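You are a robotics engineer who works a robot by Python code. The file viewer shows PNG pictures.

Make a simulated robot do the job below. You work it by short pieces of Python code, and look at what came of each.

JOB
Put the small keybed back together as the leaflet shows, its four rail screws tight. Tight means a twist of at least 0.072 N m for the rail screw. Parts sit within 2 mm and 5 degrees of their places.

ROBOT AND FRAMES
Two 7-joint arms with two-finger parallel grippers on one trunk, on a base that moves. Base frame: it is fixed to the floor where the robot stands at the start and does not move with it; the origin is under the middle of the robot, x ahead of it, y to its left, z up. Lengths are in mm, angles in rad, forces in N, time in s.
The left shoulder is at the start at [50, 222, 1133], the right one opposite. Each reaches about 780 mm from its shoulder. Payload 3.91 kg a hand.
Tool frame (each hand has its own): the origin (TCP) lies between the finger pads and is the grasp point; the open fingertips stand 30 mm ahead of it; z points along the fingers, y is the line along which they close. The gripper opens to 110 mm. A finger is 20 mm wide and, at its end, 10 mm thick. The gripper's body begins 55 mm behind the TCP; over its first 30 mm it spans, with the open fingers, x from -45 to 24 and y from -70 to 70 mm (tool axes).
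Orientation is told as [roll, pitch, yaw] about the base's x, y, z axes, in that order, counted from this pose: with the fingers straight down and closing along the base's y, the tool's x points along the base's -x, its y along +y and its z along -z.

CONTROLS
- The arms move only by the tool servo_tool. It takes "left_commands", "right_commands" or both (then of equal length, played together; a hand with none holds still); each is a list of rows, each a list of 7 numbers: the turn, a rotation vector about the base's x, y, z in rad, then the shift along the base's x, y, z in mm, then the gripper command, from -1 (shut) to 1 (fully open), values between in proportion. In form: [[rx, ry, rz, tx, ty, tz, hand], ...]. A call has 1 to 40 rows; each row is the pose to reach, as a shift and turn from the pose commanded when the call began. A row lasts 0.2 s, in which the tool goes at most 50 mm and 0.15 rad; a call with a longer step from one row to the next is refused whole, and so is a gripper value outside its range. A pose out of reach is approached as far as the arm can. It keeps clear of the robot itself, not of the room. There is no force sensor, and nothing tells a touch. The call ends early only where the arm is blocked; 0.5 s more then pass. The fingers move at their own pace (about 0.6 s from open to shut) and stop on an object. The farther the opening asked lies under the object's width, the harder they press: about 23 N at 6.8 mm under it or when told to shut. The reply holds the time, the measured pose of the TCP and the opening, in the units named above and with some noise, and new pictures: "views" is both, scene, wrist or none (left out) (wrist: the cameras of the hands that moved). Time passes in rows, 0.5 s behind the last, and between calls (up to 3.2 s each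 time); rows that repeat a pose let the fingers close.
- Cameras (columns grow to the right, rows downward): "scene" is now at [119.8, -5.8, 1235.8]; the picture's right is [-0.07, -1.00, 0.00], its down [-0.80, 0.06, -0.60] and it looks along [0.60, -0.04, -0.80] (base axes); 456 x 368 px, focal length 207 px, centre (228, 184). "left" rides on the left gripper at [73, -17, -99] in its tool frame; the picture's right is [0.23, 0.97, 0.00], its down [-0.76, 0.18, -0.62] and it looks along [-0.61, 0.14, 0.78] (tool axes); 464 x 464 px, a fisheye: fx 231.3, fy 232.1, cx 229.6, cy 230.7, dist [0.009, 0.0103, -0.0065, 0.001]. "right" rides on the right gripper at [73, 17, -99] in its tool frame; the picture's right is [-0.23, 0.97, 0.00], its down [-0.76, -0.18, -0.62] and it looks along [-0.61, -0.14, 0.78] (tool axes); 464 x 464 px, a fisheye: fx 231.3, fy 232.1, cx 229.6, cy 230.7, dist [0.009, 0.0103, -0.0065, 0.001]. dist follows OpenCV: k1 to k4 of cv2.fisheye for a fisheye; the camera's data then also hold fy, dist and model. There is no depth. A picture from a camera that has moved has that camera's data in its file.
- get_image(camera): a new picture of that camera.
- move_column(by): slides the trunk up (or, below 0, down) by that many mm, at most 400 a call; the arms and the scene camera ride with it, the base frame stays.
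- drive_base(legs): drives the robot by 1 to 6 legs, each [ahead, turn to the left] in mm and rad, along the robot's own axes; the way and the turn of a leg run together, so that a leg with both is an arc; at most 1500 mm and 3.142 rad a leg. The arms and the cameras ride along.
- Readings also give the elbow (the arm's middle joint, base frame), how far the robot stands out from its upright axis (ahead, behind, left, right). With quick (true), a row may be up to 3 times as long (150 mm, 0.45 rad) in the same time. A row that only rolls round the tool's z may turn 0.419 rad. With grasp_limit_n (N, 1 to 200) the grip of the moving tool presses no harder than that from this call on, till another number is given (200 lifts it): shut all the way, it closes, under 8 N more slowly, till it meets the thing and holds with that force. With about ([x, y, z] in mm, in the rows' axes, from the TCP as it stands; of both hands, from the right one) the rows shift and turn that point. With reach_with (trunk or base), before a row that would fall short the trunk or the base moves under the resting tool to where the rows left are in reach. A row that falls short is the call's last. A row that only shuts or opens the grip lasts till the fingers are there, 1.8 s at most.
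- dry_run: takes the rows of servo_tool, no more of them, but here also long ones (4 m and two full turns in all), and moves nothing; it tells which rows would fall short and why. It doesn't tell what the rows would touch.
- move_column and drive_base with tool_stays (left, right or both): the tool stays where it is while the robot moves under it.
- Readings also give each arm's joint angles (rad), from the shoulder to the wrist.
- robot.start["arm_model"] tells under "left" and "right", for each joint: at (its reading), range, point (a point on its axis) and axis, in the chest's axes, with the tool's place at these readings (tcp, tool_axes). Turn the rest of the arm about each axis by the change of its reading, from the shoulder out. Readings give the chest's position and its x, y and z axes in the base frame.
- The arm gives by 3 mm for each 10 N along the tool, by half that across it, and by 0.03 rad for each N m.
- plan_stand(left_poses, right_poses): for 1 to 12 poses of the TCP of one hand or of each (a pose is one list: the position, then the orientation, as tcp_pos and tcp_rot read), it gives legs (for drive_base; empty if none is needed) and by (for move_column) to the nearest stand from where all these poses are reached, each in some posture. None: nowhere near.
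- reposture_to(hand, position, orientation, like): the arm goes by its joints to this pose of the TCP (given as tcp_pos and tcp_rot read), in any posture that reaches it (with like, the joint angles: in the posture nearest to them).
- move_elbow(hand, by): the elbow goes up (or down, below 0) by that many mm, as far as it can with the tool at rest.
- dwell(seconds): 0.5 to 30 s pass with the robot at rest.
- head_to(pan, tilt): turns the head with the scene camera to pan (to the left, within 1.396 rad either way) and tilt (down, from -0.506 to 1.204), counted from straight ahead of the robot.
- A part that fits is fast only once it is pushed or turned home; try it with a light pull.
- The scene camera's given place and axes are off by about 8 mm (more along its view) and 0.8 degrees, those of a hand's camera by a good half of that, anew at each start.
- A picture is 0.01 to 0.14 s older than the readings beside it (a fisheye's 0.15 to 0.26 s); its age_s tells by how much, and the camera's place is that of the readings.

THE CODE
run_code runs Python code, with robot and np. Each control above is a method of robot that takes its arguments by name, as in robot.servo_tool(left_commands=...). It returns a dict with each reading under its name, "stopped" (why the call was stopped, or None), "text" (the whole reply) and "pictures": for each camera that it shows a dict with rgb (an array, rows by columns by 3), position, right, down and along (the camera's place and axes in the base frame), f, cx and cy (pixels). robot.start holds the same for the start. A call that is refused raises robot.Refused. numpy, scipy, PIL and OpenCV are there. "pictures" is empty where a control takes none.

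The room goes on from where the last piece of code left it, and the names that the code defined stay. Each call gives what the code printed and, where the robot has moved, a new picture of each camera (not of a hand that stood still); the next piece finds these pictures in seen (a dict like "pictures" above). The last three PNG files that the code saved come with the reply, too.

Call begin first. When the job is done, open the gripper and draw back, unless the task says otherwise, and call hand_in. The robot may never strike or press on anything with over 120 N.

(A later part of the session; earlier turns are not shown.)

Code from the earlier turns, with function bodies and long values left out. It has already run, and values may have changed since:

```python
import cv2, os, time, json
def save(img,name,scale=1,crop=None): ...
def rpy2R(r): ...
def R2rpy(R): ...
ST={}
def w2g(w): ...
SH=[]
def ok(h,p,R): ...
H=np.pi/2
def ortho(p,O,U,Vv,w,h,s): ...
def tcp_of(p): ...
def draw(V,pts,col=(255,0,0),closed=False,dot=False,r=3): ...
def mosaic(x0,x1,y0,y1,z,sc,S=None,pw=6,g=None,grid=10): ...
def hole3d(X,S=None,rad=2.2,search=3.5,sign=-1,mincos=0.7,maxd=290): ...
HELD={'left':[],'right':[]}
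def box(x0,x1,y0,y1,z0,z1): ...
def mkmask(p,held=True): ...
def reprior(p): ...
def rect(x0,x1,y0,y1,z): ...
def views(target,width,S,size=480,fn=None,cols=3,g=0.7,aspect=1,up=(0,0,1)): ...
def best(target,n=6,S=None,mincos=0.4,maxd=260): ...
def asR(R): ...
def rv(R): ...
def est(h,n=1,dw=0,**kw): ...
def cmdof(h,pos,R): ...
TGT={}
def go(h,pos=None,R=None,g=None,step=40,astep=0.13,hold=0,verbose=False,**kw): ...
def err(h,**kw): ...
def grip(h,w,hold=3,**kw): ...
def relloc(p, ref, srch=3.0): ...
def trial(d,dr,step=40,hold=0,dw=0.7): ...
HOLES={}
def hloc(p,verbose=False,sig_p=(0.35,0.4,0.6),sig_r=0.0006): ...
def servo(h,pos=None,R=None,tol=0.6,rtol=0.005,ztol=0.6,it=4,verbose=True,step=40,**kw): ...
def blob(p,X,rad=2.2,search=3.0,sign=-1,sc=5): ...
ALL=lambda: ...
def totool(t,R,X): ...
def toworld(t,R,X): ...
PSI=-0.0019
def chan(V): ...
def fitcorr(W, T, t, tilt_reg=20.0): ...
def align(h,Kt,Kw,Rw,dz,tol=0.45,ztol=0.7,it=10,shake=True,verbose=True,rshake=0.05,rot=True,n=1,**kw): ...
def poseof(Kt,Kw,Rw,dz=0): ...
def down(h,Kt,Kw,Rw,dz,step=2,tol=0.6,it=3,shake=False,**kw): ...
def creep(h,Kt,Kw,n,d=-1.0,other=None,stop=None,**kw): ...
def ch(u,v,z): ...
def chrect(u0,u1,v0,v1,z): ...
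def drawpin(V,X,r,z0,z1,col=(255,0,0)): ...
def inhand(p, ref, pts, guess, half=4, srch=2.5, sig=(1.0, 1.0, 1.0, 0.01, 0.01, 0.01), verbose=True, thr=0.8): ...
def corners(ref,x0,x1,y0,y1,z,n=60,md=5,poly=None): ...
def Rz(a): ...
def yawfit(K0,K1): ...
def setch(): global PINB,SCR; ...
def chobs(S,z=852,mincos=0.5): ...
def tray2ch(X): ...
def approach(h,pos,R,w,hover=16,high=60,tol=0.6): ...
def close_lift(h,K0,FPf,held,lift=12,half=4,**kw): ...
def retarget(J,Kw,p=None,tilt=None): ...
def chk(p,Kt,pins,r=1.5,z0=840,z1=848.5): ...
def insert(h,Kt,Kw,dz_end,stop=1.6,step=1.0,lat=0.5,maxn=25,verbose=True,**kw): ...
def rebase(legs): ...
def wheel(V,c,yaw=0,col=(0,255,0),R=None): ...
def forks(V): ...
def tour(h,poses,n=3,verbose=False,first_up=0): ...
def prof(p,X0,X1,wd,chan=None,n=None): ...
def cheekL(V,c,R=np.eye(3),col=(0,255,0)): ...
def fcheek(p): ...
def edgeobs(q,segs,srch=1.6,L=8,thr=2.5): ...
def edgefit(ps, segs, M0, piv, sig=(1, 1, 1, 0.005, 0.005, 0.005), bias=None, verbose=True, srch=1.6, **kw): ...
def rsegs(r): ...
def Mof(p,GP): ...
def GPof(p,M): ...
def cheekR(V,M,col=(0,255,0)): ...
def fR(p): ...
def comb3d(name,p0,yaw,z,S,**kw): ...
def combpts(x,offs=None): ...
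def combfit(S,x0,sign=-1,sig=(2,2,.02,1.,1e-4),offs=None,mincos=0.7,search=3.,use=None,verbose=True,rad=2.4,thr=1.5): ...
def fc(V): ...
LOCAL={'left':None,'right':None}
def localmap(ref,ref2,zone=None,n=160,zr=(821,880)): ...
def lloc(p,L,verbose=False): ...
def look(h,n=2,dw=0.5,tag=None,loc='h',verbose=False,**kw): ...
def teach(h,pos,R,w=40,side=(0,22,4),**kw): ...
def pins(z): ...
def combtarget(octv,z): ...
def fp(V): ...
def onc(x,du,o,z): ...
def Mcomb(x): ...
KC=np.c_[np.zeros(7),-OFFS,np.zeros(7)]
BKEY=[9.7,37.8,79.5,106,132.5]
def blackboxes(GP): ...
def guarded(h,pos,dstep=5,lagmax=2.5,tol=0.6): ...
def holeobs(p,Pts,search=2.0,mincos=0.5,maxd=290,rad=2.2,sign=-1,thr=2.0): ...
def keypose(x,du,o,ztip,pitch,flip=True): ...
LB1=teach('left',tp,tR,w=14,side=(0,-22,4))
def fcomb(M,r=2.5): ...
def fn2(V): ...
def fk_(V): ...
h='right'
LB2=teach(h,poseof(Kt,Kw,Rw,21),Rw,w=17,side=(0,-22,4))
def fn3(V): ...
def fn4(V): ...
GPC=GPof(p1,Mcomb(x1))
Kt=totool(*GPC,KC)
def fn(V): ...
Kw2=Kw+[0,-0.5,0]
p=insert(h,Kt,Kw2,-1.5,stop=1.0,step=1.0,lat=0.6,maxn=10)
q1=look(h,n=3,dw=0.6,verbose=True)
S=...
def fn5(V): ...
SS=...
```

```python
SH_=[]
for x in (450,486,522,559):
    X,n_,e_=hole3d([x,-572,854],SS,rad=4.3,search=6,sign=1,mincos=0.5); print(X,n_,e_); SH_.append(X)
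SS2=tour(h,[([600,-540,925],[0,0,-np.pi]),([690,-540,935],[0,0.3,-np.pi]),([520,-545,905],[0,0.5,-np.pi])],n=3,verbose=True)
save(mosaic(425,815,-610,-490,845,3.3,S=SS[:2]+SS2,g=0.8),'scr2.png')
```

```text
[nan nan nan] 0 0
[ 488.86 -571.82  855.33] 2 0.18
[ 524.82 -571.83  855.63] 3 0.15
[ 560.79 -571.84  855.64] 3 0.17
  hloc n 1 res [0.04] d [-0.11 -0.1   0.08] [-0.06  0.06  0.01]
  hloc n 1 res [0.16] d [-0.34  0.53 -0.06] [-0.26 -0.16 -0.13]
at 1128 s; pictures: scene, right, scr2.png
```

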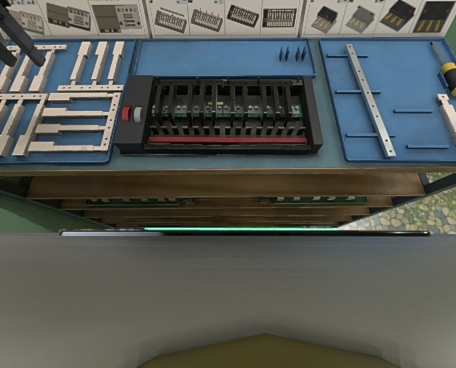

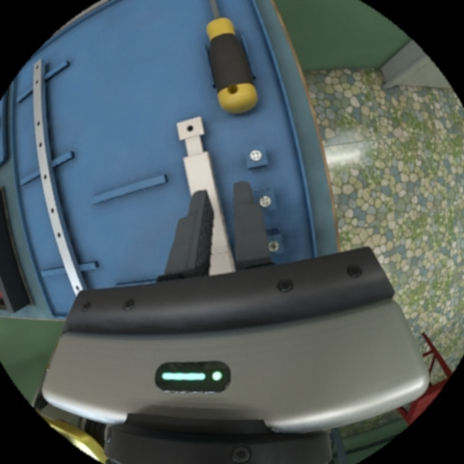

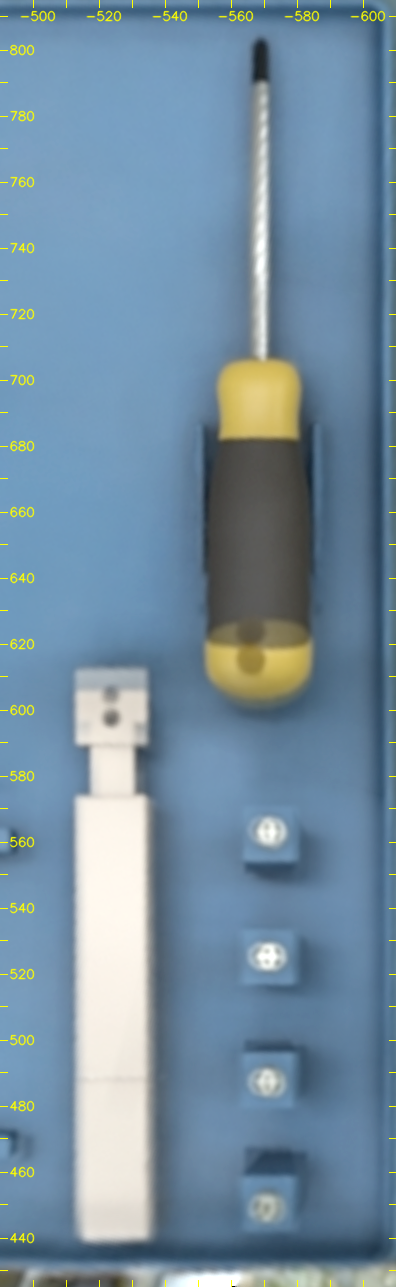

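```python
SCREWS=np.array([[x,-571.83,855.6] for x in(452.85,488.85,524.82,560.8)])
go('right',[540,-420,1000],[0,0,-np.pi])
h='left'
def xnom(k,z): K=combtarget(k,z); return [K[0][0],K[0][1],PSI,z,0]
xn=xnom(0,856); Rw=rpy2R([0,0.2,np.pi+PSI]); pos=onc(xn,-59.4,78.8,856+31.2)
go(h,[560,200,1000],Rw,g=w2g(16)); go(h,pos+[0,0,60],Rw); LOCAL[h]=LB1
p=servo(h,pos+[0,-1.5,24],Rw,step=8,rtol=0.004,it=6)
p=look(h,n=3,dw=0.3,verbose=True)
x1=combfit([p],xn,sign=0,sig=(2,2,.02,.05,1e-4),use=[1,2,3,5,6],search=2)
def fn6(V):
    fn5(V)
    for o in BKEY: draw(V,[onc(xn,-24,o,875),onc(xn,-105,o,875)],(0,255,255))
save(views(ch(-35,90,860),200,[p],size=1300,cols=1,fn=fn6,aspect=1.6),'b1_again.png')
```

```text
servo left 3 at [561.06  93.36 911.64] e [0.28 0.47 0.44] [-1.4 -2.5 -3.7] n (None, 31, 0.31)
Traceback (most recent call last):
  File "code119", line 8, in <module>
    p=look(h,n=3,dw=0.3,verbose=True)
  File "code89", line 42, in look
    p=_look(h,n,dw,tag,None); lloc(p,L,verbose); return p
  File "code68", line 3, in look
    p=shot(h,n,dw,tag)
  File "code17", line 4, in shot
    if dw: upd(robot.dwell(seconds=dw))
               ~~~~~~~~~~~^^^^^^^^^^^^
Refused: 0.3 is not a number from 0.5 to 30
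at 1137 s; pictures: scene, right, left
```

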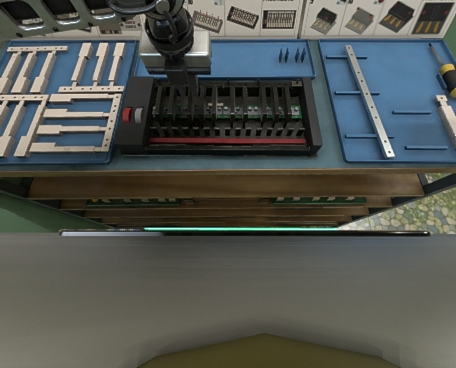

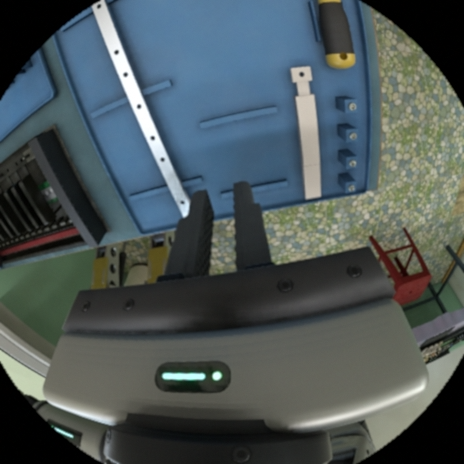

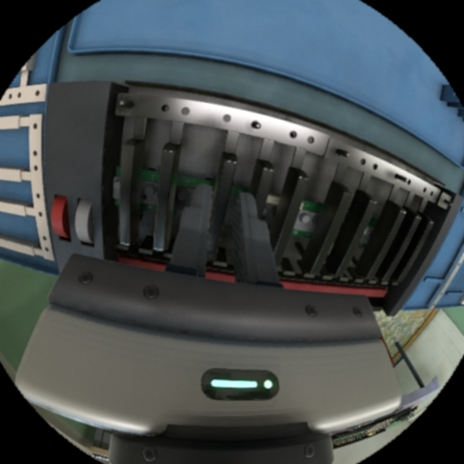

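```python
p=look(h,n=3,dw=0.5,verbose=True)
x1=combfit([p],xn,sign=0,sig=(2,2,.02,.05,1e-4),use=[1,2,3,5,6],search=2); print(xn)
def fn6(V):
    fn5(V)
    for o in BKEY: draw(V,[onc(xn,-24,o,875),onc(xn,-105,o,875)],(0,255,255))
save(views(ch(-35,90,860),200,[p],size=1300,cols=1,fn=fn6,aspect=1.6),'b1_again.png')
```

```text
lloc n 31 med 0.26 d [0.3  0.48 0.34] [ 0.   -0.88  0.17] vs hloc [0.3  0.48 0.34]
  combfit n 5 med 0.08 hole0 [619.69 172.57] yaw 0.0123 z 856.00 slope 0.0000
[np.float64(620.3236898112632), np.float64(173.06970199458965), -0.0019, 856, 0]
at 1137 s; pictures: scene, b1_again.png
```

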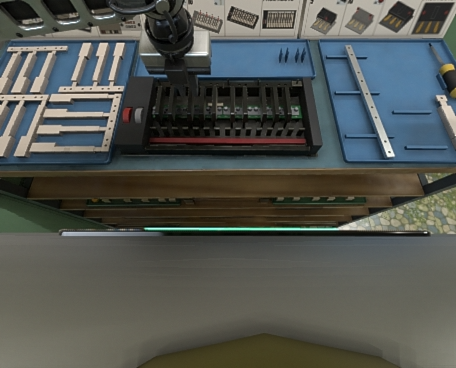

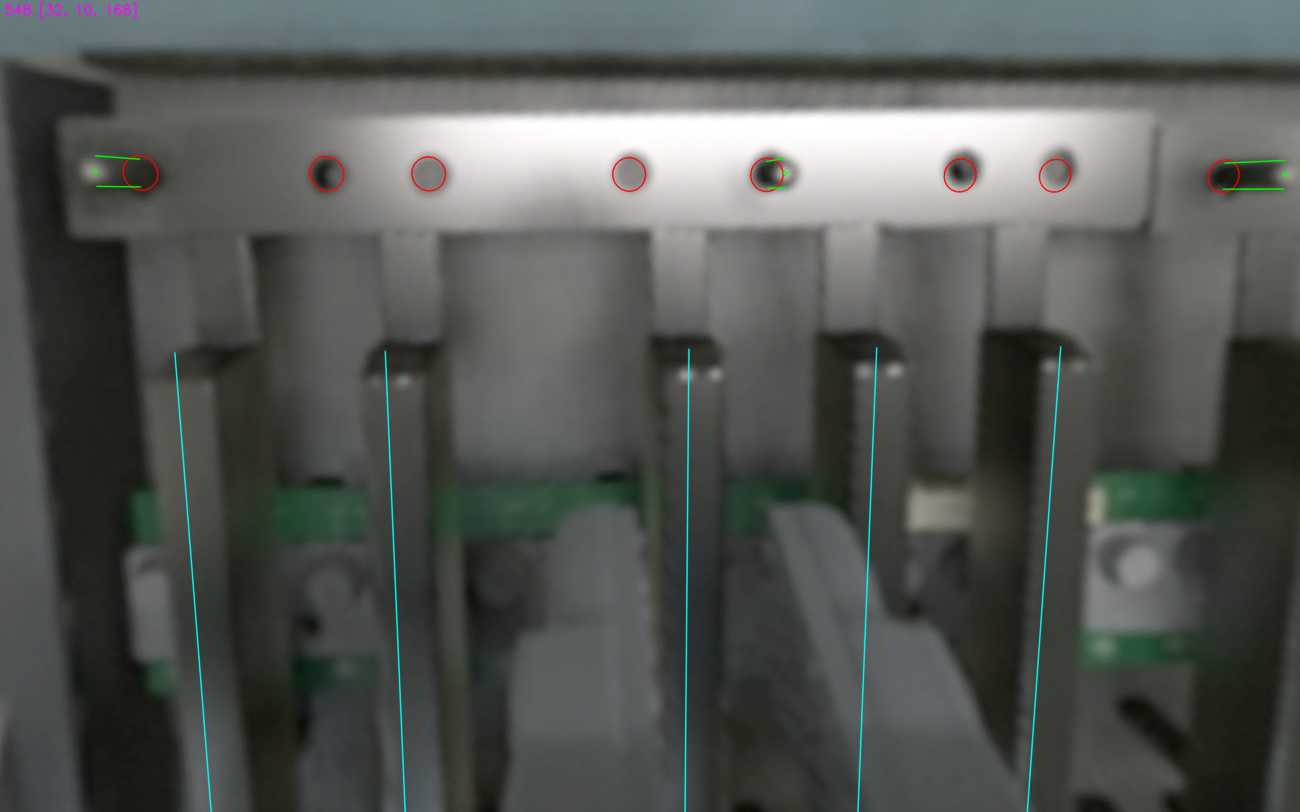

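```python
pg=pos+[0,0,4]
K0=np.array([[0,0,30.],[0,70,30],[0,-70,30]])
Kw_=toworld(pg,Rw,K0)
go(h,pg+[0,0,19],Rw,step=3)
p=align(h,K0,Kw_,Rw,19,tol=0.32,ztol=0.5,it=10)
p=guarded(h,pg,tol=0.4)
t,R=tcp_of(p); print((toworld(t,R,K0)-Kw_).round(2))
```

```text
align 0 mean [-0.53 -0.09  0.48] lat 0.74 latr 0.21 zspread 0.11 er [-0.8 -2.2 -3. ] n (None, 34, 0.32)
  align 1 mean [-0.35  0.81  0.02] lat 1.01 latr 0.24 zspread 0.10 er [-0.7 -2.3 -3.5] n (None, 32, 0.23)
  align 2 mean [ 0.6  -0.1   0.19] lat 0.84 latr 0.24 zspread 0.00 er [ 0.  -6.9 -3.4] n (None, 30, 0.27)
  align 3 mean [0.34 0.25 0.08] lat 0.46 latr 0.05 zspread 0.47 er [-3.3  0.8  0.7] n (None, 32, 0.3)
  align 4 mean [ 0.34 -0.82 -0.45] lat 0.90 latr 0.03 zspread 0.49 er [-3.5  0.9  0.4] n (None, 31, 0.29)
  align 5 mean [0.49 0.85 0.62] lat 1.01 latr 0.06 zspread 0.40 er [-2.8  1.   0.9] n (None, 31, 0.31)
  align 6 mean [ 0.43 -0.18 -0.44] lat 0.50 latr 0.03 zspread 0.50 er [-3.6  1.   0.5] n (None, 30, 0.24)
  align 7 mean [-0.54 -1.26  0.23] lat 1.39 latr 0.06 zspread 0.38 er [-2.7  0.5  0.8] n (None, 31, 0.23)
  align 8 mean [-0.56  0.45  0.13] lat 0.75 latr 0.04 zspread 0.49 er [-3.5  1.1  0.6] n (None, 31, 0.29)
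  align 9 mean [ 0.39  0.43 -0.44] lat 0.60 latr 0.03 zspread 0.49 er [-3.5  0.8  0.4] n (None, 29, 0.3)
  align 10 mean [ 0.37  0.42 -0.31] lat 0.58 latr 0.03 zspread 0.46 er [-3.3  1.1  0.5] n (None, 31, 0.25)
  servo left 2 at [560.2   94.23 890.24] e [-0.57 -0.16 -0.96] [-3.2  1.2  0.5] n (None, 20, 0.33)
[[-0.61 -0.25 -0.97]
 [-0.57 -0.25 -0.74]
 [-0.64 -0.25 -1.19]]
at 1159 s; pictures: scene, left
```

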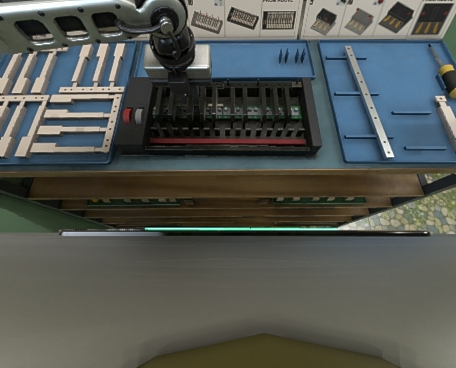

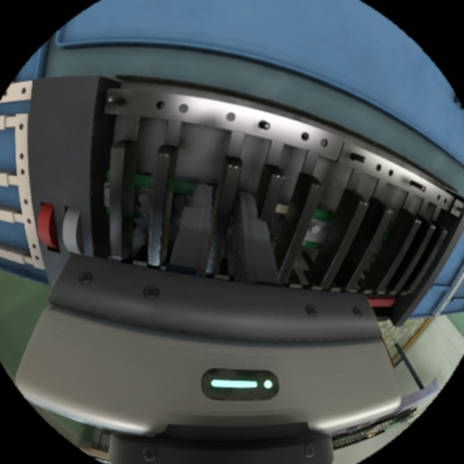

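```python
grip(h,0,hold=6)
pa=look(h,n=3,dw=0.5); print(tcp_of(pa)[0]-pg); combfit([pa],xn,sign=0,sig=(2,2,.02,.05,1e-4),use=[1,2,3,5,6],search=2)
grip(h,14,hold=6)
pb=look(h,n=3,dw=0.5); print(tcp_of(pb)[0]-pg); combfit([pb],xn,sign=0,sig=(2,2,.02,.05,1e-4),use=[1,2,3,5,6],search=2); print(np.round(xn,3))
save(views(ch(0,96,858),230,[pa,pb],size=1300,cols=1,fn=fn5,aspect=4),'b1_cent.png')
```

```text
grip left asked 0 reads 10.4
[-0.04  0.02 -0.91]
  combfit n 5 med 0.16 hole0 [620.29 173.49] yaw 0.0027 z 856.00 slope -0.0000
  grip left asked 14 reads 14.4
[-0.02 -0.04 -0.83]
  combfit n 5 med 0.09 hole0 [619.94 172.45] yaw 0.0076 z 856.00 slope -0.0000
[620.32 173.07  -0.   856.     0.  ]
at 1163 s; pictures: scene, b1_cent.png
```

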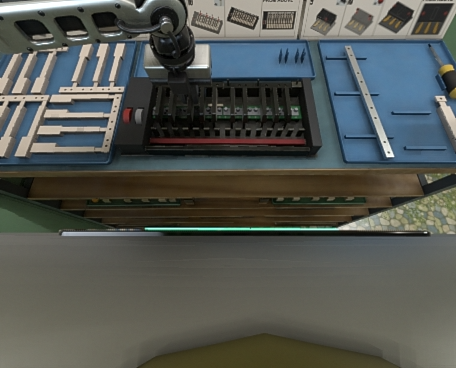

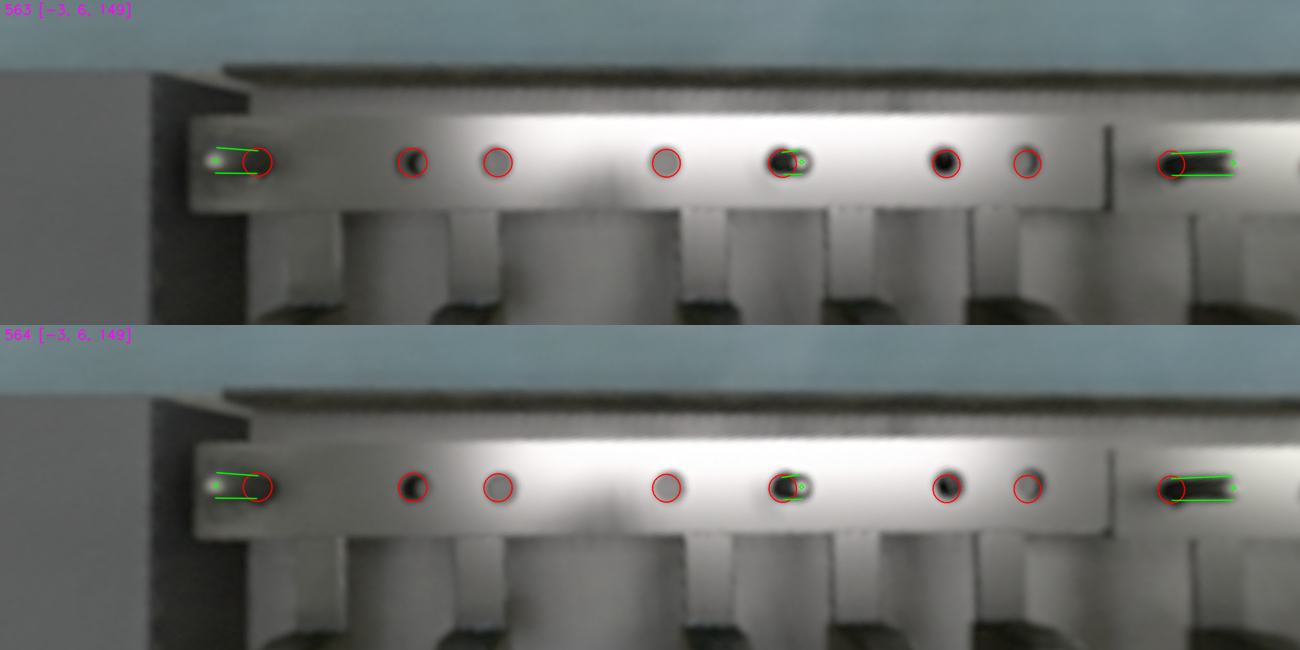

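```python
def cf(tag):
    q=look(h,n=3,dw=0.5); x=combfit([q],xn,sign=0,sig=(2,2,.02,.05,1e-4),use=[1,2,3,5,6],search=2,verbose=False); print(tag,'hand',(tcp_of(q)[0]-pg).round(2),'comb',(x-xn)[:2].round(2),'yaw %.4f'%(x[2]-xn[2]),'w',ST[h+'_width']); return q
grip(h,6,hold=6); cf('closed')
grip(h,10.0,hold=6); cf('eased')
grip(h,13.2,hold=6); cf('open')
```

```text
grip left asked 6 reads 10.5
closed hand [-0.02  0.01 -0.82] comb [-0.18  0.4 ] yaw 0.0062 w 10.5
  grip left asked 10.0 reads 10.5
eased hand [-0.02 -0.   -0.82] comb [-0.16  0.36] yaw 0.0057 w 10.5
  grip left asked 13.2 reads 13.6
open hand [-0.02 -0.01 -0.79] comb [-0.17  0.36] yaw 0.0059 w 13.6
at 1169 s; pictures: scene
```

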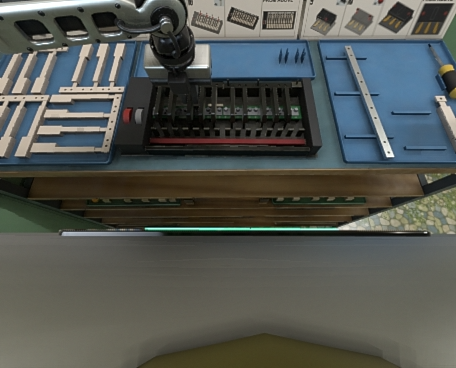

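```python
go(h,TGT[h][0]+[0,0,22],step=2.5); cf('lifted'); LOCAL[h]=None
go(h,TGT[h][0]+[0,0,60],step=20); go(h,[540,360,1000],[0,0,np.pi],g=w2g(40))
h='right'
xn=xnom(1,856); Rw=rpy2R([0,0.27,np.pi+PSI]); pg=onc(xn,-61.85,79.1,856+33)
go(h,[560,-200,1000],Rw,g=w2g(16)); go(h,pg+[0,0,60],Rw); LOCAL[h]=LB2
Kw_=toworld(pg,Rw,K0)
go(h,pg+[0,0,20],Rw,step=8)
p=align(h,K0,Kw_,Rw,20,tol=0.4,ztol=0.6,it=10)
def cf(tag,use=[1,2,4,5,6]):
    q=look(h,n=3,dw=0.5); x=combfit([q],xn,sign=0,sig=(2,2,.02,.05,1e-4),use=use,search=2,verbose=False); print(tag,'hand',(tcp_of(q)[0]-pg).round(2),'comb',(x-xn)[:2].round(2),'yaw %.4f'%(x[2]-xn[2]),'w',ST[h+'_width'],q['nloc']); return q
q=cf('hover')
save(views(ch(-35,-75,860),200,[q],size=1100,cols=1,fn=fn6,aspect=1.8),'b2_again.png')
```

```text
lifted hand [-0.    0.1  22.72] comb [-0.2   0.25] yaw 0.0071 w 13.6
  align 0 mean [-0.22 -1.13 -0.21] lat 1.17 latr 0.09 zspread 0.22 er [ 1.6  4.2 -1.4] n (None, 49, 0.36)
  align 1 mean [-0.29 -0.1  -0.12] lat 0.37 latr 0.06 zspread 0.15 er [ 1.1  3.5 -0.9] n (None, 50, 0.39)
hover hand [-0.19 -0.16 19.84] comb [-0.66 -0.99] yaw 0.0061 w 16.3 (None, 50, 0.36)
at 1181 s; pictures: scene, right, left, b2_again.png
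```

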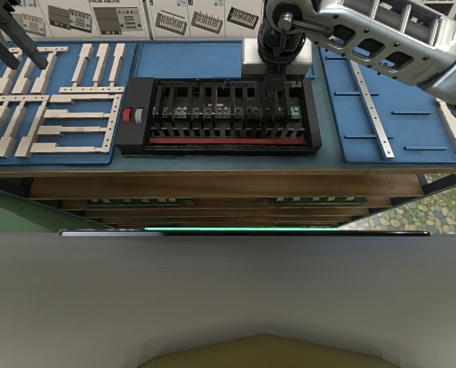

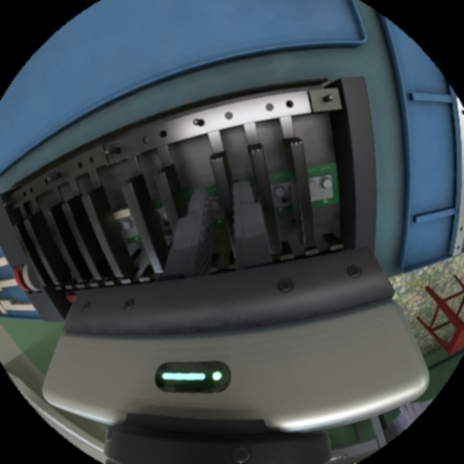

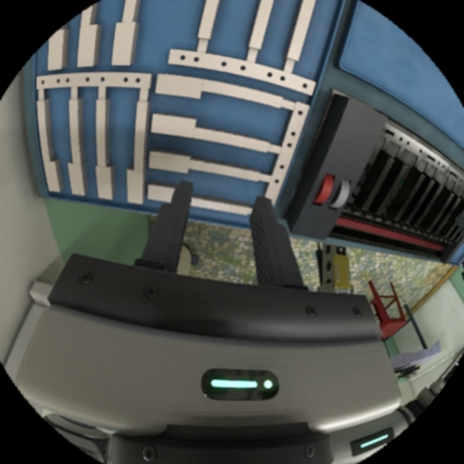

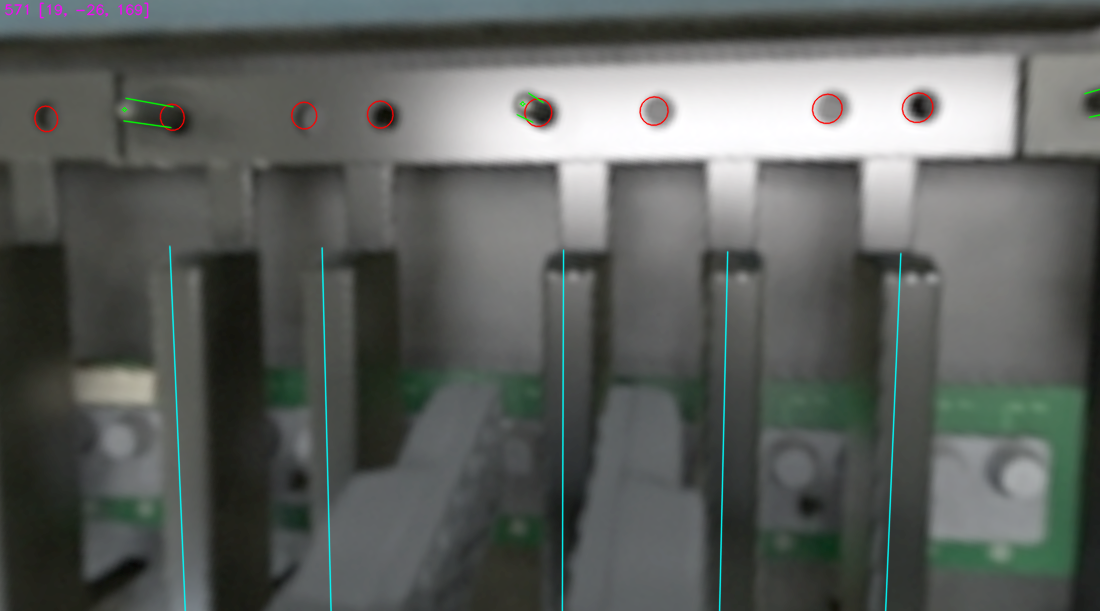

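```python
p=guarded(h,pg,tol=0.45)
cf('down')
grip(h,4,hold=6); cf('closed')
grip(h,10.0,hold=6); cf('eased')
grip(h,13.2,hold=6); q=cf('open')
save(views(ch(0,-70,858),230,[q],size=1300,cols=1,fn=fn5,aspect=4),'b2_cent.png')
```

```text
servo right 2 at [558.1 -71.7 888.3] e [ 0.09 -0.69 -0.7 ] [ 1.9  4.3 -1.8] n (None, 42, 0.56)
down hand [ 0.05 -0.67 -0.72] comb [-0.54 -1.12] yaw 0.0053 w 16.3 (None, 45, 0.53)
  grip right asked 4 reads 10.3
closed hand [-0.    0.4  -0.38] comb [-0.09  0.5 ] yaw 0.0003 w 10.3 (None, 40, 0.57)
  grip right asked 10.0 reads 10.3
eased hand [-0.03  0.4  -0.46] comb [-0.1   0.47] yaw 0.0001 w 10.3 (None, 42, 0.53)
  grip right asked 13.2 reads 13.3
open hand [ 0.01  0.36 -0.23] comb [-0.09 -0.42] yaw -0.0003 w 13.3 (None, 42, 0.63)
at 1193 s; pictures: scene, right, b2_cent.png
```

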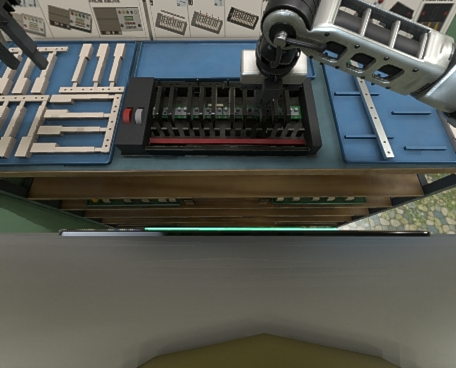

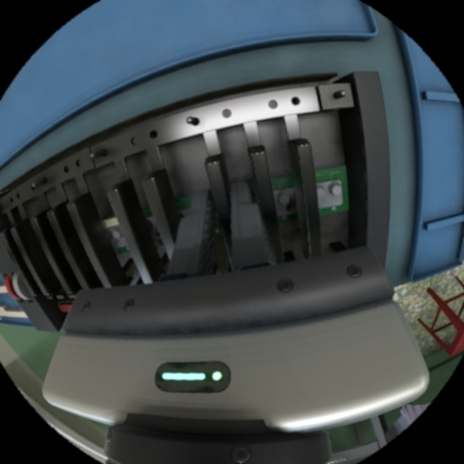

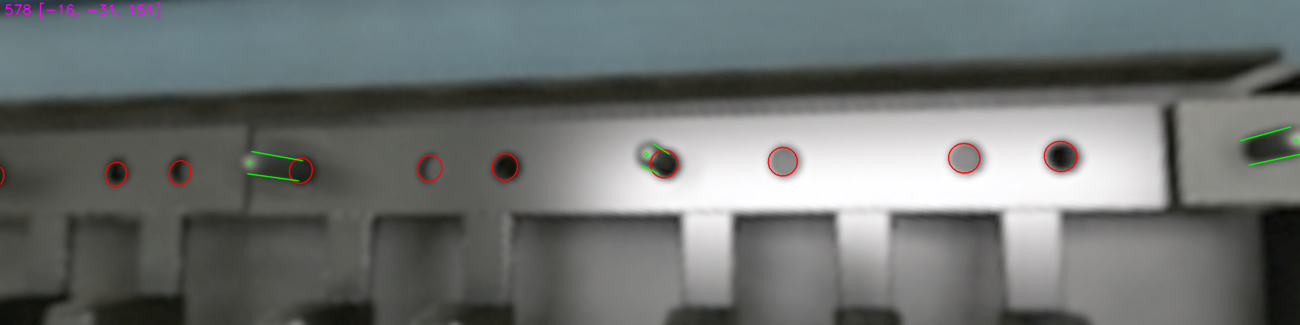

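```python
go(h,TGT[h][0]+[0,0,22],step=2.5); cf('lifted'); LOCAL[h]=None
go(h,TGT[h][0]+[0,0,60],step=20); go(h,[540,-330,1010],[0,0,-np.pi],g=w2g(40))
h='left'
SW=[]
for pos_,rp in [([600,355,930],[0,0.1,np.pi]),([690,355,935],[0,0.3,np.pi]),([680,450,935],[0,0.4,np.pi]),([660,530,930],[0,0.4,np.pi]),([600,540,930],[0,0.2,np.pi])]:
    SW+=tour(h,[(pos_,rp)],n=3,verbose=True); print(ST['left_elbow'] if 'left_elbow' in ST else [k for k in ST if 'elbow' in k])
save(mosaic(590,810,255,650,836,3.3,S=SW,g=0.9),'w3.png')
```

```text
lifted hand [ 0.52 -0.16 22.14] comb [-0.06 -0.4 ] yaw -0.0013 w 13.3 (None, 50, 0.4)
  hloc n 13 res [0.07 0.07 0.11 0.   0.07 0.11 0.08 0.1  0.08 0.14 0.11 0.08 0.07] d [ 0.07 -0.11  0.29] [-0.04 -0.1   0.55]
[318.6, 474.7, 1129.5]
  hloc n 4 res [0.05 0.09 0.08 0.02] d [ 0.19  0.15 -0.32] [ 0.17 -0.05  0.03]
[362.0, 440.5, 1123.9]
  hloc n 3 res [0.08 0.09 0.03] d [ 0.21 -0.22  0.12] [ 0.1   0.19 -0.02]
[317.7, 473.0, 1126.6]
  hloc n 5 res [0.1  0.07 0.03 0.08 0.04] d [ 0.16 -0.13  0.13] [0.07 0.14 0.09]
[304.4, 484.6, 1127.1]
  hloc n 7 res [0.07 0.04 0.08 0.14 0.11 0.04 0.02] d [-0.08 -0.51 -0.18] [-0.07  0.25 -0.17]
[272.1, 499.3, 1133.0]
at 1206 s; pictures: scene, right, left, w3.png
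```

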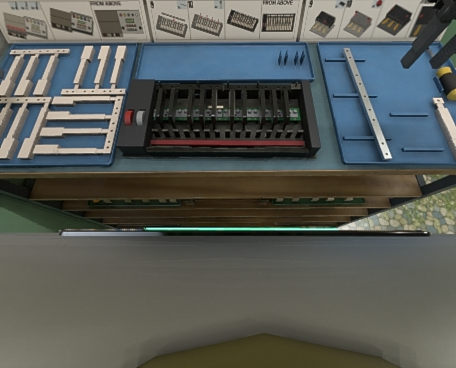

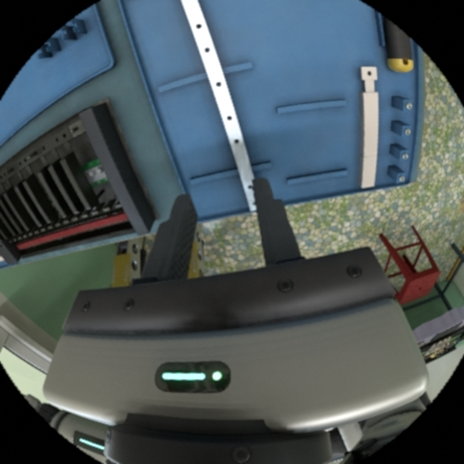

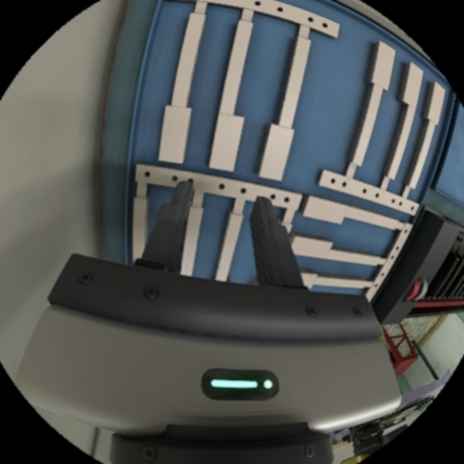

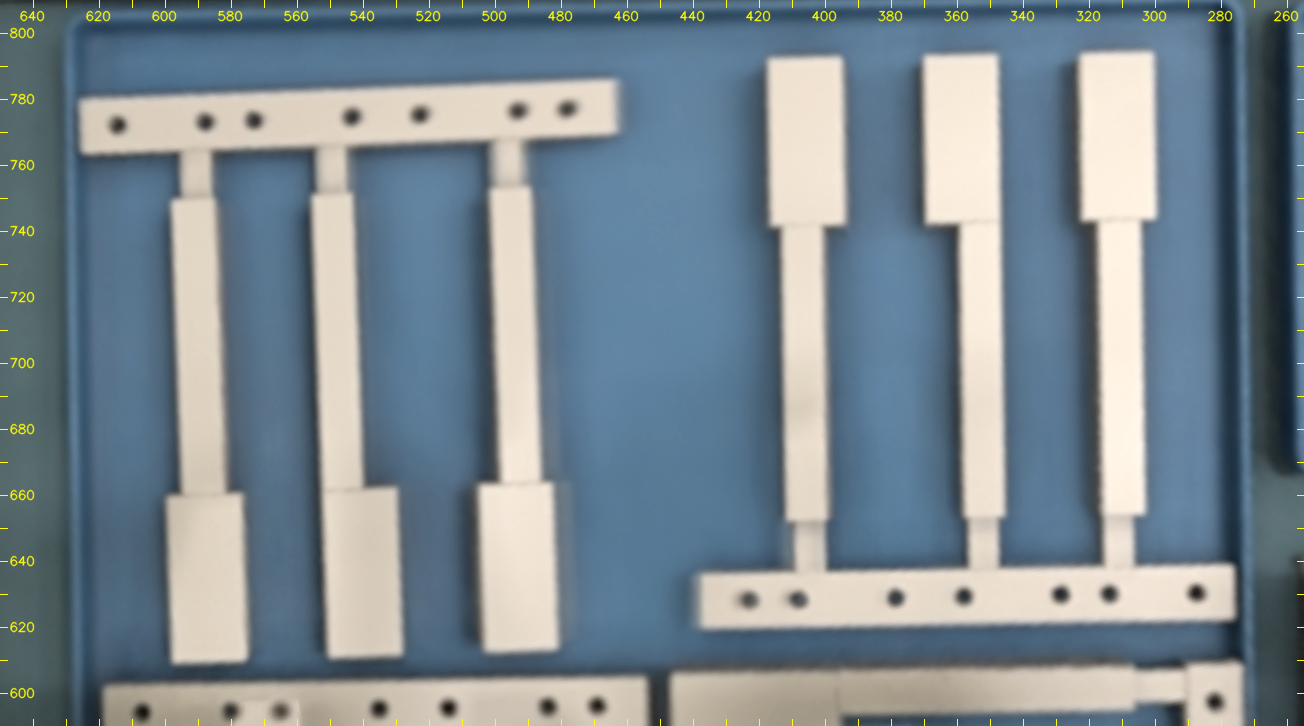

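```python
xa=combfit(SW,[772.3,614.6,0.033,832,0],sign=-1,sig=(3,3,.03,3,1e-4),mincos=0.55)
xb=combfit(SW,[629.75,285.8,np.pi+0.017,832,0],sign=-1,sig=(3,3,.03,3,1e-4),mincos=0.55)
```

```text
  combfit n 16 med 0.14 hole0 [773.54 616.06] yaw 0.0358 z 832.11 slope 0.0000
  combfit n 13 med 0.08 hole0 [629.69 285.71] yaw 3.1585 z 831.96 slope 0.0000
at 1206 s; pictures: none, as the robot has not moved
```

```python
def cprof(q,x,a,b,z,wd):
    # a,b=(u,o); returns edges as comb coordinates along the changing axis
    X0,X1=onc(x,*a,z),onc(x,*b,z); L=np.linalg.norm(X1-X0); U=(X1-X0)/L; Wd=np.cross([0,0,1],U)
    im=ortho(q,X0-Wd*wd/2,U,Wd,L,wd,10).astype(np.float32).mean(0); g=im@np.array([.3,.59,.11])
    d=np.gradient(cv2.GaussianBlur(g[:,None],(0,0),2).ravel())*10; A=np.abs(d); ax=0 if a[0]!=b[0] else 1; sg=np.sign(b[ax]-a[ax])
    return [(round(a[ax]+sg*i/10,1),int(d[i])) for i in range(1,len(d)-1) if A[i]>A[i-1] and A[i]>=A[i+1] and A[i]>max(3,0.2*A.max())]
for x,qs in((xb,[SW[1]]),(xa,[SW[3],SW[4]])):
    for q in qs:
        c=Mcomb(x)[0].T@(q['position']-Mcomb(x)[1]); print('cam u,o,z',c*[1,-1,1])
        print(' heads',cprof(q,x,(-135,0),(-135,140),836,16))
        print(' tails',cprof(q,x,(-70,0),(-70,140),836,16))
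        print(' flex',cprof(q,x,(-16,0),(-16,140),832,6))
        print(' spine',cprof(q,x,(5.5,-20),(5.5,160),832,3))
        print(' len F',cprof(q,x,(15,67),(-175,67),836,6))
        print(' len Fs',cprof(q,x,(15,79),(-175,79),836,3), cprof(q,x,(15,50),(-20,50),832,5))
```

```text
cam u,o,z [-106.87   81.91  224.76]
 heads [(np.float64(11.9), 53), (np.float64(34.7), -65), (np.float64(59.2), 61), (np.float64(82.0), -67), (np.float64(106.2), 50), (np.float64(129.3), -59)]
 tails [(np.float64(16.8), 43), (np.float64(29.9), -56), (np.float64(59.2), 47), (np.float64(72.2), -50), (np.float64(113.0), 35), (np.float64(126.0), -48)]
 flex [(np.float64(19.4), 45), (np.float64(28.5), -46), (np.float64(61.1), 39), (np.float64(70.7), -45), (np.float64(90.7), -9)]
 spine [(np.float64(10.0), 38), (np.float64(10.9), 45), (np.float64(11.9), 35), (np.float64(91.7), -44), (np.float64(92.6), -48), (np.float64(130.5), 38), (np.float64(131.5), 29), (np.float64(152.7), -28), (np.float64(153.6), -32)]
 len F [(np.float64(6.5), 41), (np.float64(-113.5), -11), (np.float64(-115.1), 12), (np.float64(-165.2), -52)]
 len Fs [(np.float64(7.1), 41), (np.float64(6.3), 39), (np.float64(-10.3), -44), (np.float64(-114.0), 65), (np.float64(-165.2), -53)] [(np.float64(8.6), 40), (np.float64(-8.7), -49)]
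cam u,o,z [-83.45  68.6  222.29]
 heads [(np.float64(12.0), 32), (np.float64(30.3), -15), (np.float64(60.3), 25), (np.float64(82.2), -36), (np.float64(106.8), 44), (np.float64(121.5), -28)]
 tails [(np.float64(17.0), 53), (np.float64(30.4), -37), (np.float64(59.4), 61), (np.float64(72.1), -52), (np.float64(113.5), 54), (np.float64(126.1), -48)]
 flex [(np.float64(19.1), 48), (np.float64(28.7), -45), (np.float64(58.6), -12), (np.float64(61.1), 56), (np.float64(70.4), -48), (np.float64(111.7), -12), (np.float64(114.5), 59), (np.float64(124.0), -46)]
 spine [(np.float64(-15.5), 15), (np.float64(-13.7), -13), (np.float64(-11.4), 50), (np.float64(153.0), -43)]
 len F [(np.float64(7.0), 46), (np.float64(-8.9), -10), (np.float64(-24.8), 13), (np.float64(-165.3), -41), (np.float64(-171.9), 37), (np.float64(-172.4), 36)]
 len Fs [(np.float64(7.1), 44), (np.float64(-10.0), -54), (np.float64(-113.7), 38), (np.float64(-114.5), 34), (np.float64(-164.7), -36), (np.float64(-165.6), -43), (np.float64(-172.2), 42), (np.float64(-173.1), 35)] [(np.float64(8.6), 44), (np.float64(-8.6), -55)]
cam u,o,z [-120.36   57.29  214.11]
 heads [(np.float64(12.1), 59), (np.float64(35.2), -46), (np.float64(59.4), 70), (np.float64(82.2), -58), (np.float64(106.7), 64), (np.float64(129.5), -50)]
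 tails [(np.float64(16.9), 67), (np.float64(30.3), -45), (np.float64(59.4), 70), (np.float64(72.0), -57), (np.float64(113.7), 63), (np.float64(126.2), -54)]
 flex [(np.float64(19.1), 66), (np.float64(28.6), -62), (np.float64(58.6), -16), (np.float64(60.9), 73), (np.float64(70.3), -58), (np.float64(111.2), -16), (np.float64(114.4), 70), (np.float64(124.1), -52)]
 spine [(np.float64(74.0), 24), (np.float64(75.8), 22), (np.float64(77.1), 22), (np.float64(153.1), -47)]
 len F [(np.float64(0.4), 109), (np.float64(-165.1), -62), (np.float64(-172.3), 45)]
 len Fs [(np.float64(4.3), 154), (np.float64(-10.6), -61), (np.float64(-113.9), 62), (np.float64(-165.3), -57), (np.float64(-172.4), 52)] [(np.float64(-2.0), 148), (np.float64(-8.6), -56)]
at 1206 s; pictures: none, as the robot has not moved
```

```python
HEAD=lambda k:(k*23.586-11.4,k*23.586+11.4)
W3=[(HEAD(1),(17.0,30.2)),(HEAD(3),(59.35,72.1)),(HEAD(5),(113.4,126.1))]
def wboxes(GP,W,zt): return [totool(*GP,box(-10,10,-154,13,-5,2))]+[totool(*GP,box(-116,-8,-t[1]-1.5,-t[0]+1.5,zt-13,zt+1)) for hd,t in W]+[totool(*GP,box(-167,-112,-hd[1]-1.5,-hd[0]+1.5,zt-13,zt+1)) for hd,t in W]
def wsegs(W,zt):
    s=[]
    for hd,t in W:
        s+=[([-116,-o,zt],[-163,-o,zt]) for o in hd]+[([-27,-o,zt],[-112,-o,zt]) for o in t]+[([-165.15,-hd[0]-2,zt],[-165.15,-hd[1]+2,zt])]
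    return [(np.array(a,float),np.array(b,float)) for a,b in s]
def fwhite(M,W,zt,col=(255,0,0)):
    def f(V):
        fcomb(M)(V)
        for a,b in wsegs(W,zt): draw(V,[M[0]@a+M[1],M[0]@b+M[1]],col)
    return f
def pinobs(S,z=871.5,mincos=0.5,search=2.):
    out=[]
    for q in S:
        P_=pins(z)
        for i,b in holeobs(q,P_,search=search,mincos=mincos,rad=1.3,sign=1,thr=1.5,maxd=260): out.append((q['id'],i,*(b-P_[i])[:2]))
    return np.array(out)
h='left'
posA,RA=keypose(xa,-128,70.76,828,0.25); M0=Mcomb([*xa[:3],832,0]); GP0=(M0[0].T@(posA-M0[1]),M0[0].T@RA); print(posA,ok(h,posA,RA),GP0[0])
Kt=totool(*GP0,KC); Kw=combtarget(0,860); Rw=Rz(PSI)@GP0[1]
go(h,[540,380,1000],[0,0.2,np.pi])
keep={k:HOLES.pop(k) for k in list(HOLES)}; HOLES['w4b']=keep['w4b']
LW1=teach(h,poseof(Kt,Kw,Rw,20),Rw,w=30)
HOLES.update(keep)
q=LW1['ref']; print(pinobs([q,SH[-2]]).round(2))
save(views(ch(-70,96,865),260,[q],size=1100,cols=1,fn=lambda V:(fn5(V),fwhite(Mcomb(xnom(0,860)),W3,4)(V)),aspect=1.15),'w3_teach.png')
```

```text
[640.74 540.49 857.07] (True, 'every row is in reach') [-135.42  -70.76   25.07]
  hloc n 7 res [0.07 0.02 0.04 0.05 0.02 0.09 0.07] d [-0.09 -0.04 -0.13] [-0.09  0.01  0.01]
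  hloc n 6 res [0.03 0.03 0.04 0.02 0.04 0.08] d [ 0.03 -0.01 -0.03] [0.03 0.02 0.  ]
  local map 160 z [832.43 852.84 856.93 872.05 875.65]
[[586.     1.     0.32  -0.39]
 [586.     2.     0.26  -0.54]
 [586.     3.     0.32  -0.8 ]
 [585.     1.     0.45  -0.55]
 [585.     2.     0.48  -0.77]]
at 1214 s; pictures: scene, left, w3_teach.png
```

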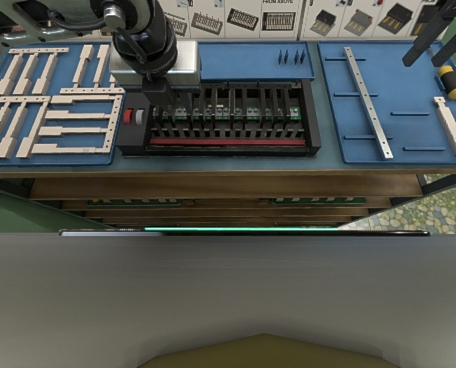

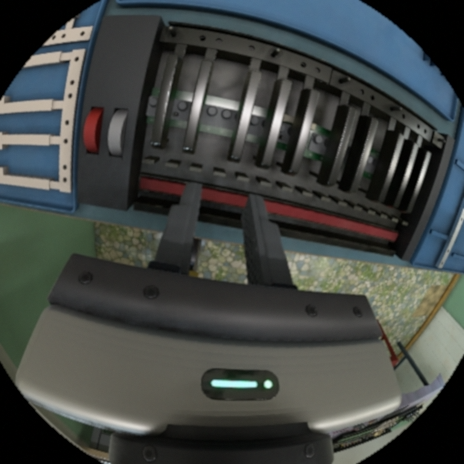

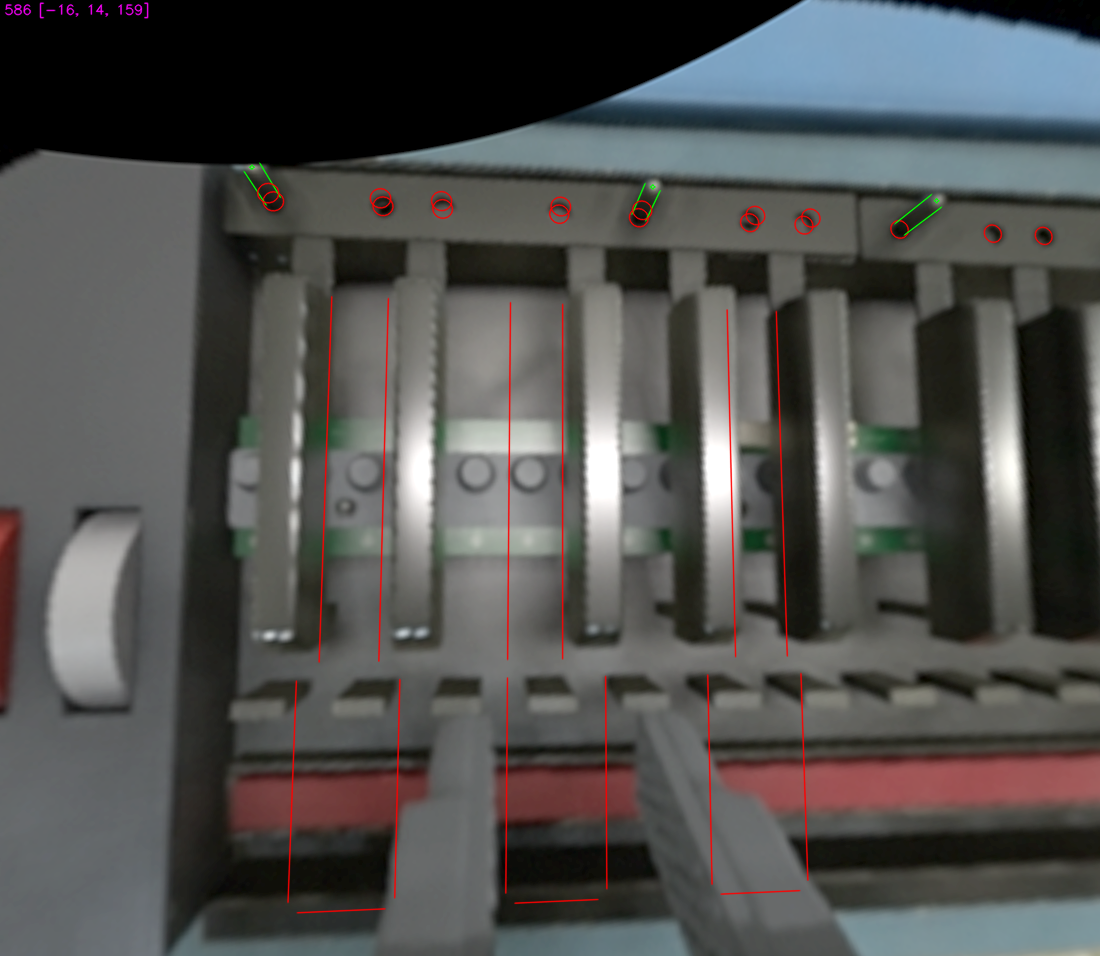

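```python
go(h,[560,380,1000],[0,0.25,np.pi]); go(h,posA+[0,0,70],RA,g=w2g(31))
p=servo(h,posA+[0,0,24],RA,step=12)
q=look(h,n=3,dw=0.5,verbose=True)
M1=edgefit([q],wsegs(W3,4),Mcomb([*xa[:3],832,0]),[-90,-70,0],sig=(1,1,.05,.0005,.0005,.01))
x1=combfit([q],xa,sign=-1,sig=(2,2,.02,.1,1e-4),mincos=0.5); print(M1[1],R2rpy(M1[0]@rpy2R([0,0,0])))
save(views(onc(xa,-80,70,836),240,[q],size=1000,cols=1,fn=fwhite(M1,W3,4),aspect=1.1),'w3a_hover.png')
```

```text
servo left 4 at [640.38 540.96 880.77] e [-0.36  0.47 -0.3 ] [-3.  -1.9  1.6] n 6
  hloc n 6 res [0.04 0.03 0.12 0.06 0.13 0.12] d [ 0.08 -0.2  -0.59] [ 0.09  0.1  -0.11]
  edgefit n 80 med 0.11 shift [-0.53 -0.05  0.02] rot [-0.  -0.   0.7]
  combfit n 7 med 0.04 hole0 [773.4  616.07] yaw 0.0372 z 832.10 slope 0.0000
[772.96 616.07 832.02] [-0.   -0.    0.04]
at 1224 s; pictures: scene, left, w3a_hover.png
```

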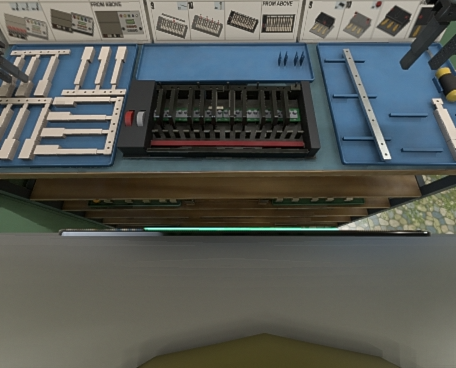

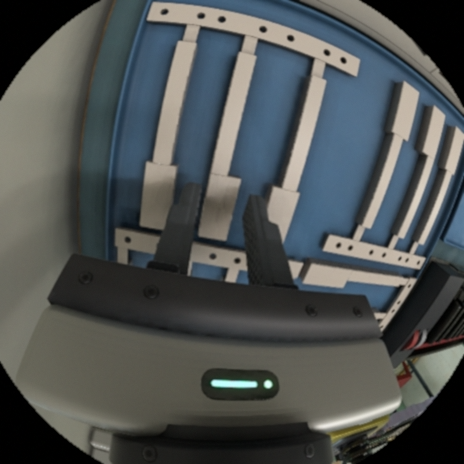

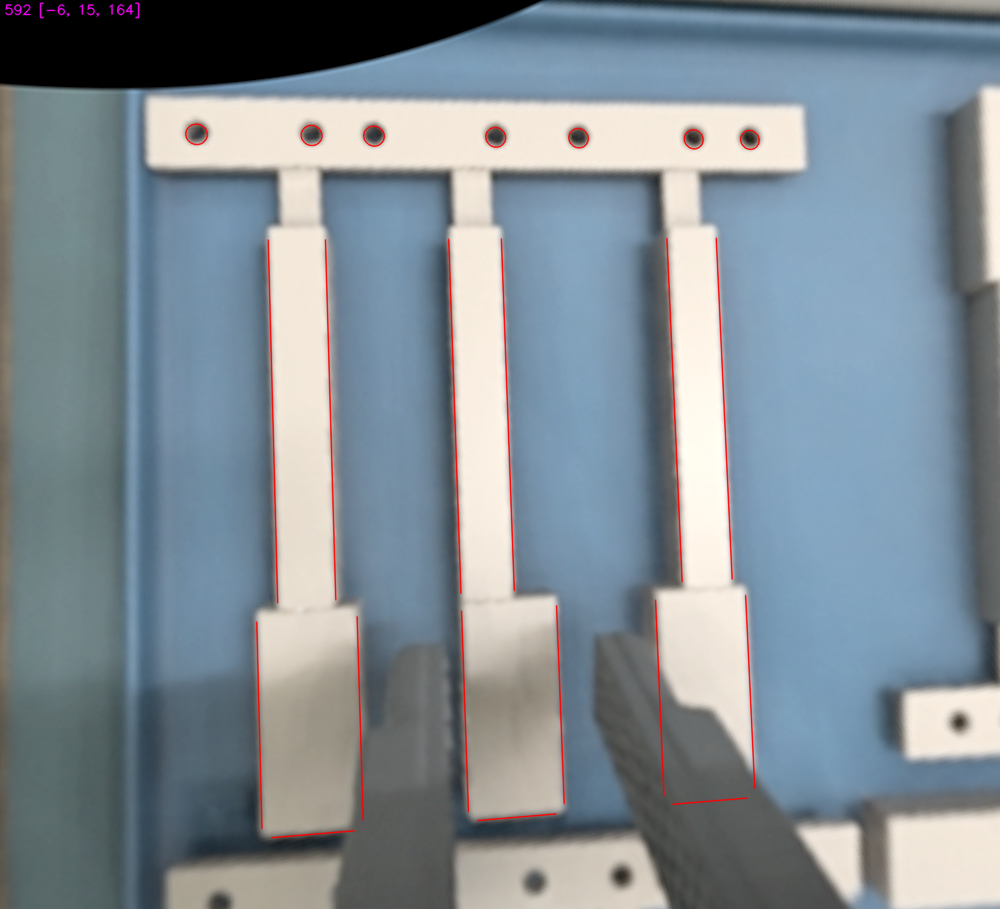

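```python
p=guarded(h,posA,tol=0.5)
p0=look(h,n=3,dw=0.5); x1=combfit([p0],xa,sign=-1,sig=(2,2,.02,.1,1e-4),mincos=0.45); print(GPof(p0,Mcomb(x1))[0])
grip(h,0,hold=6)
p1=look(h,n=3,dw=0.5); x1=combfit([p1],xa,sign=-1,sig=(2,2,.02,.1,1e-4),mincos=0.45); GPC=GPof(p1,Mcomb(x1)); print(GPC[0],R2rpy(GPC[1]))
HELD[h]=wboxes(GPC,W3,4)
go(h,TGT[h][0]+[0,0,12],step=2)
p=look(h,n=4,dw=0.7); M=Mof(p,GPC); xg=[M[1][0],M[1][1],np.arctan2(-M[0][0,1],M[0][1,1]),M[1][2],-M[0][2,1]]; print(np.round(xg,4))
def unheld(p): q=dict(p); q['mask']=mkmask(p,held=False); return q
x2=combfit([unheld(p)],xg,sign=-1,sig=(2,2,.02,2,.01),mincos=0.45)
save(views(M[1]+[-80,-70,0],240,[p],size=1000,cols=1,fn=fwhite(M,W3,4),aspect=1.1),'w3a_lift.png')
```

```text
servo left 1 at [640.28 540.14 857.48] e [-0.46 -0.35  0.41] [-3.  -1.9  1.5] n 7
  combfit n 4 med 0.02 hole0 [773.54 616.15] yaw 0.0368 z 832.11 slope 0.0000
[-135.96  -71.07   25.36]
  grip left asked 0 reads 21.7
  combfit n 4 med 0.03 hole0 [773.3  615.91] yaw 0.0401 z 832.11 slope 0.0000
[-135.97  -70.38   25.24] [0.   0.25 3.14]
[773.08 616.67   0.04 843.33   0.  ]
  combfit n 4 med 0.01 hole0 [773.1 616.6] yaw 0.0414 z 843.12 slope 0.0000
at 1234 s; pictures: scene, left, w3a_lift.png
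```

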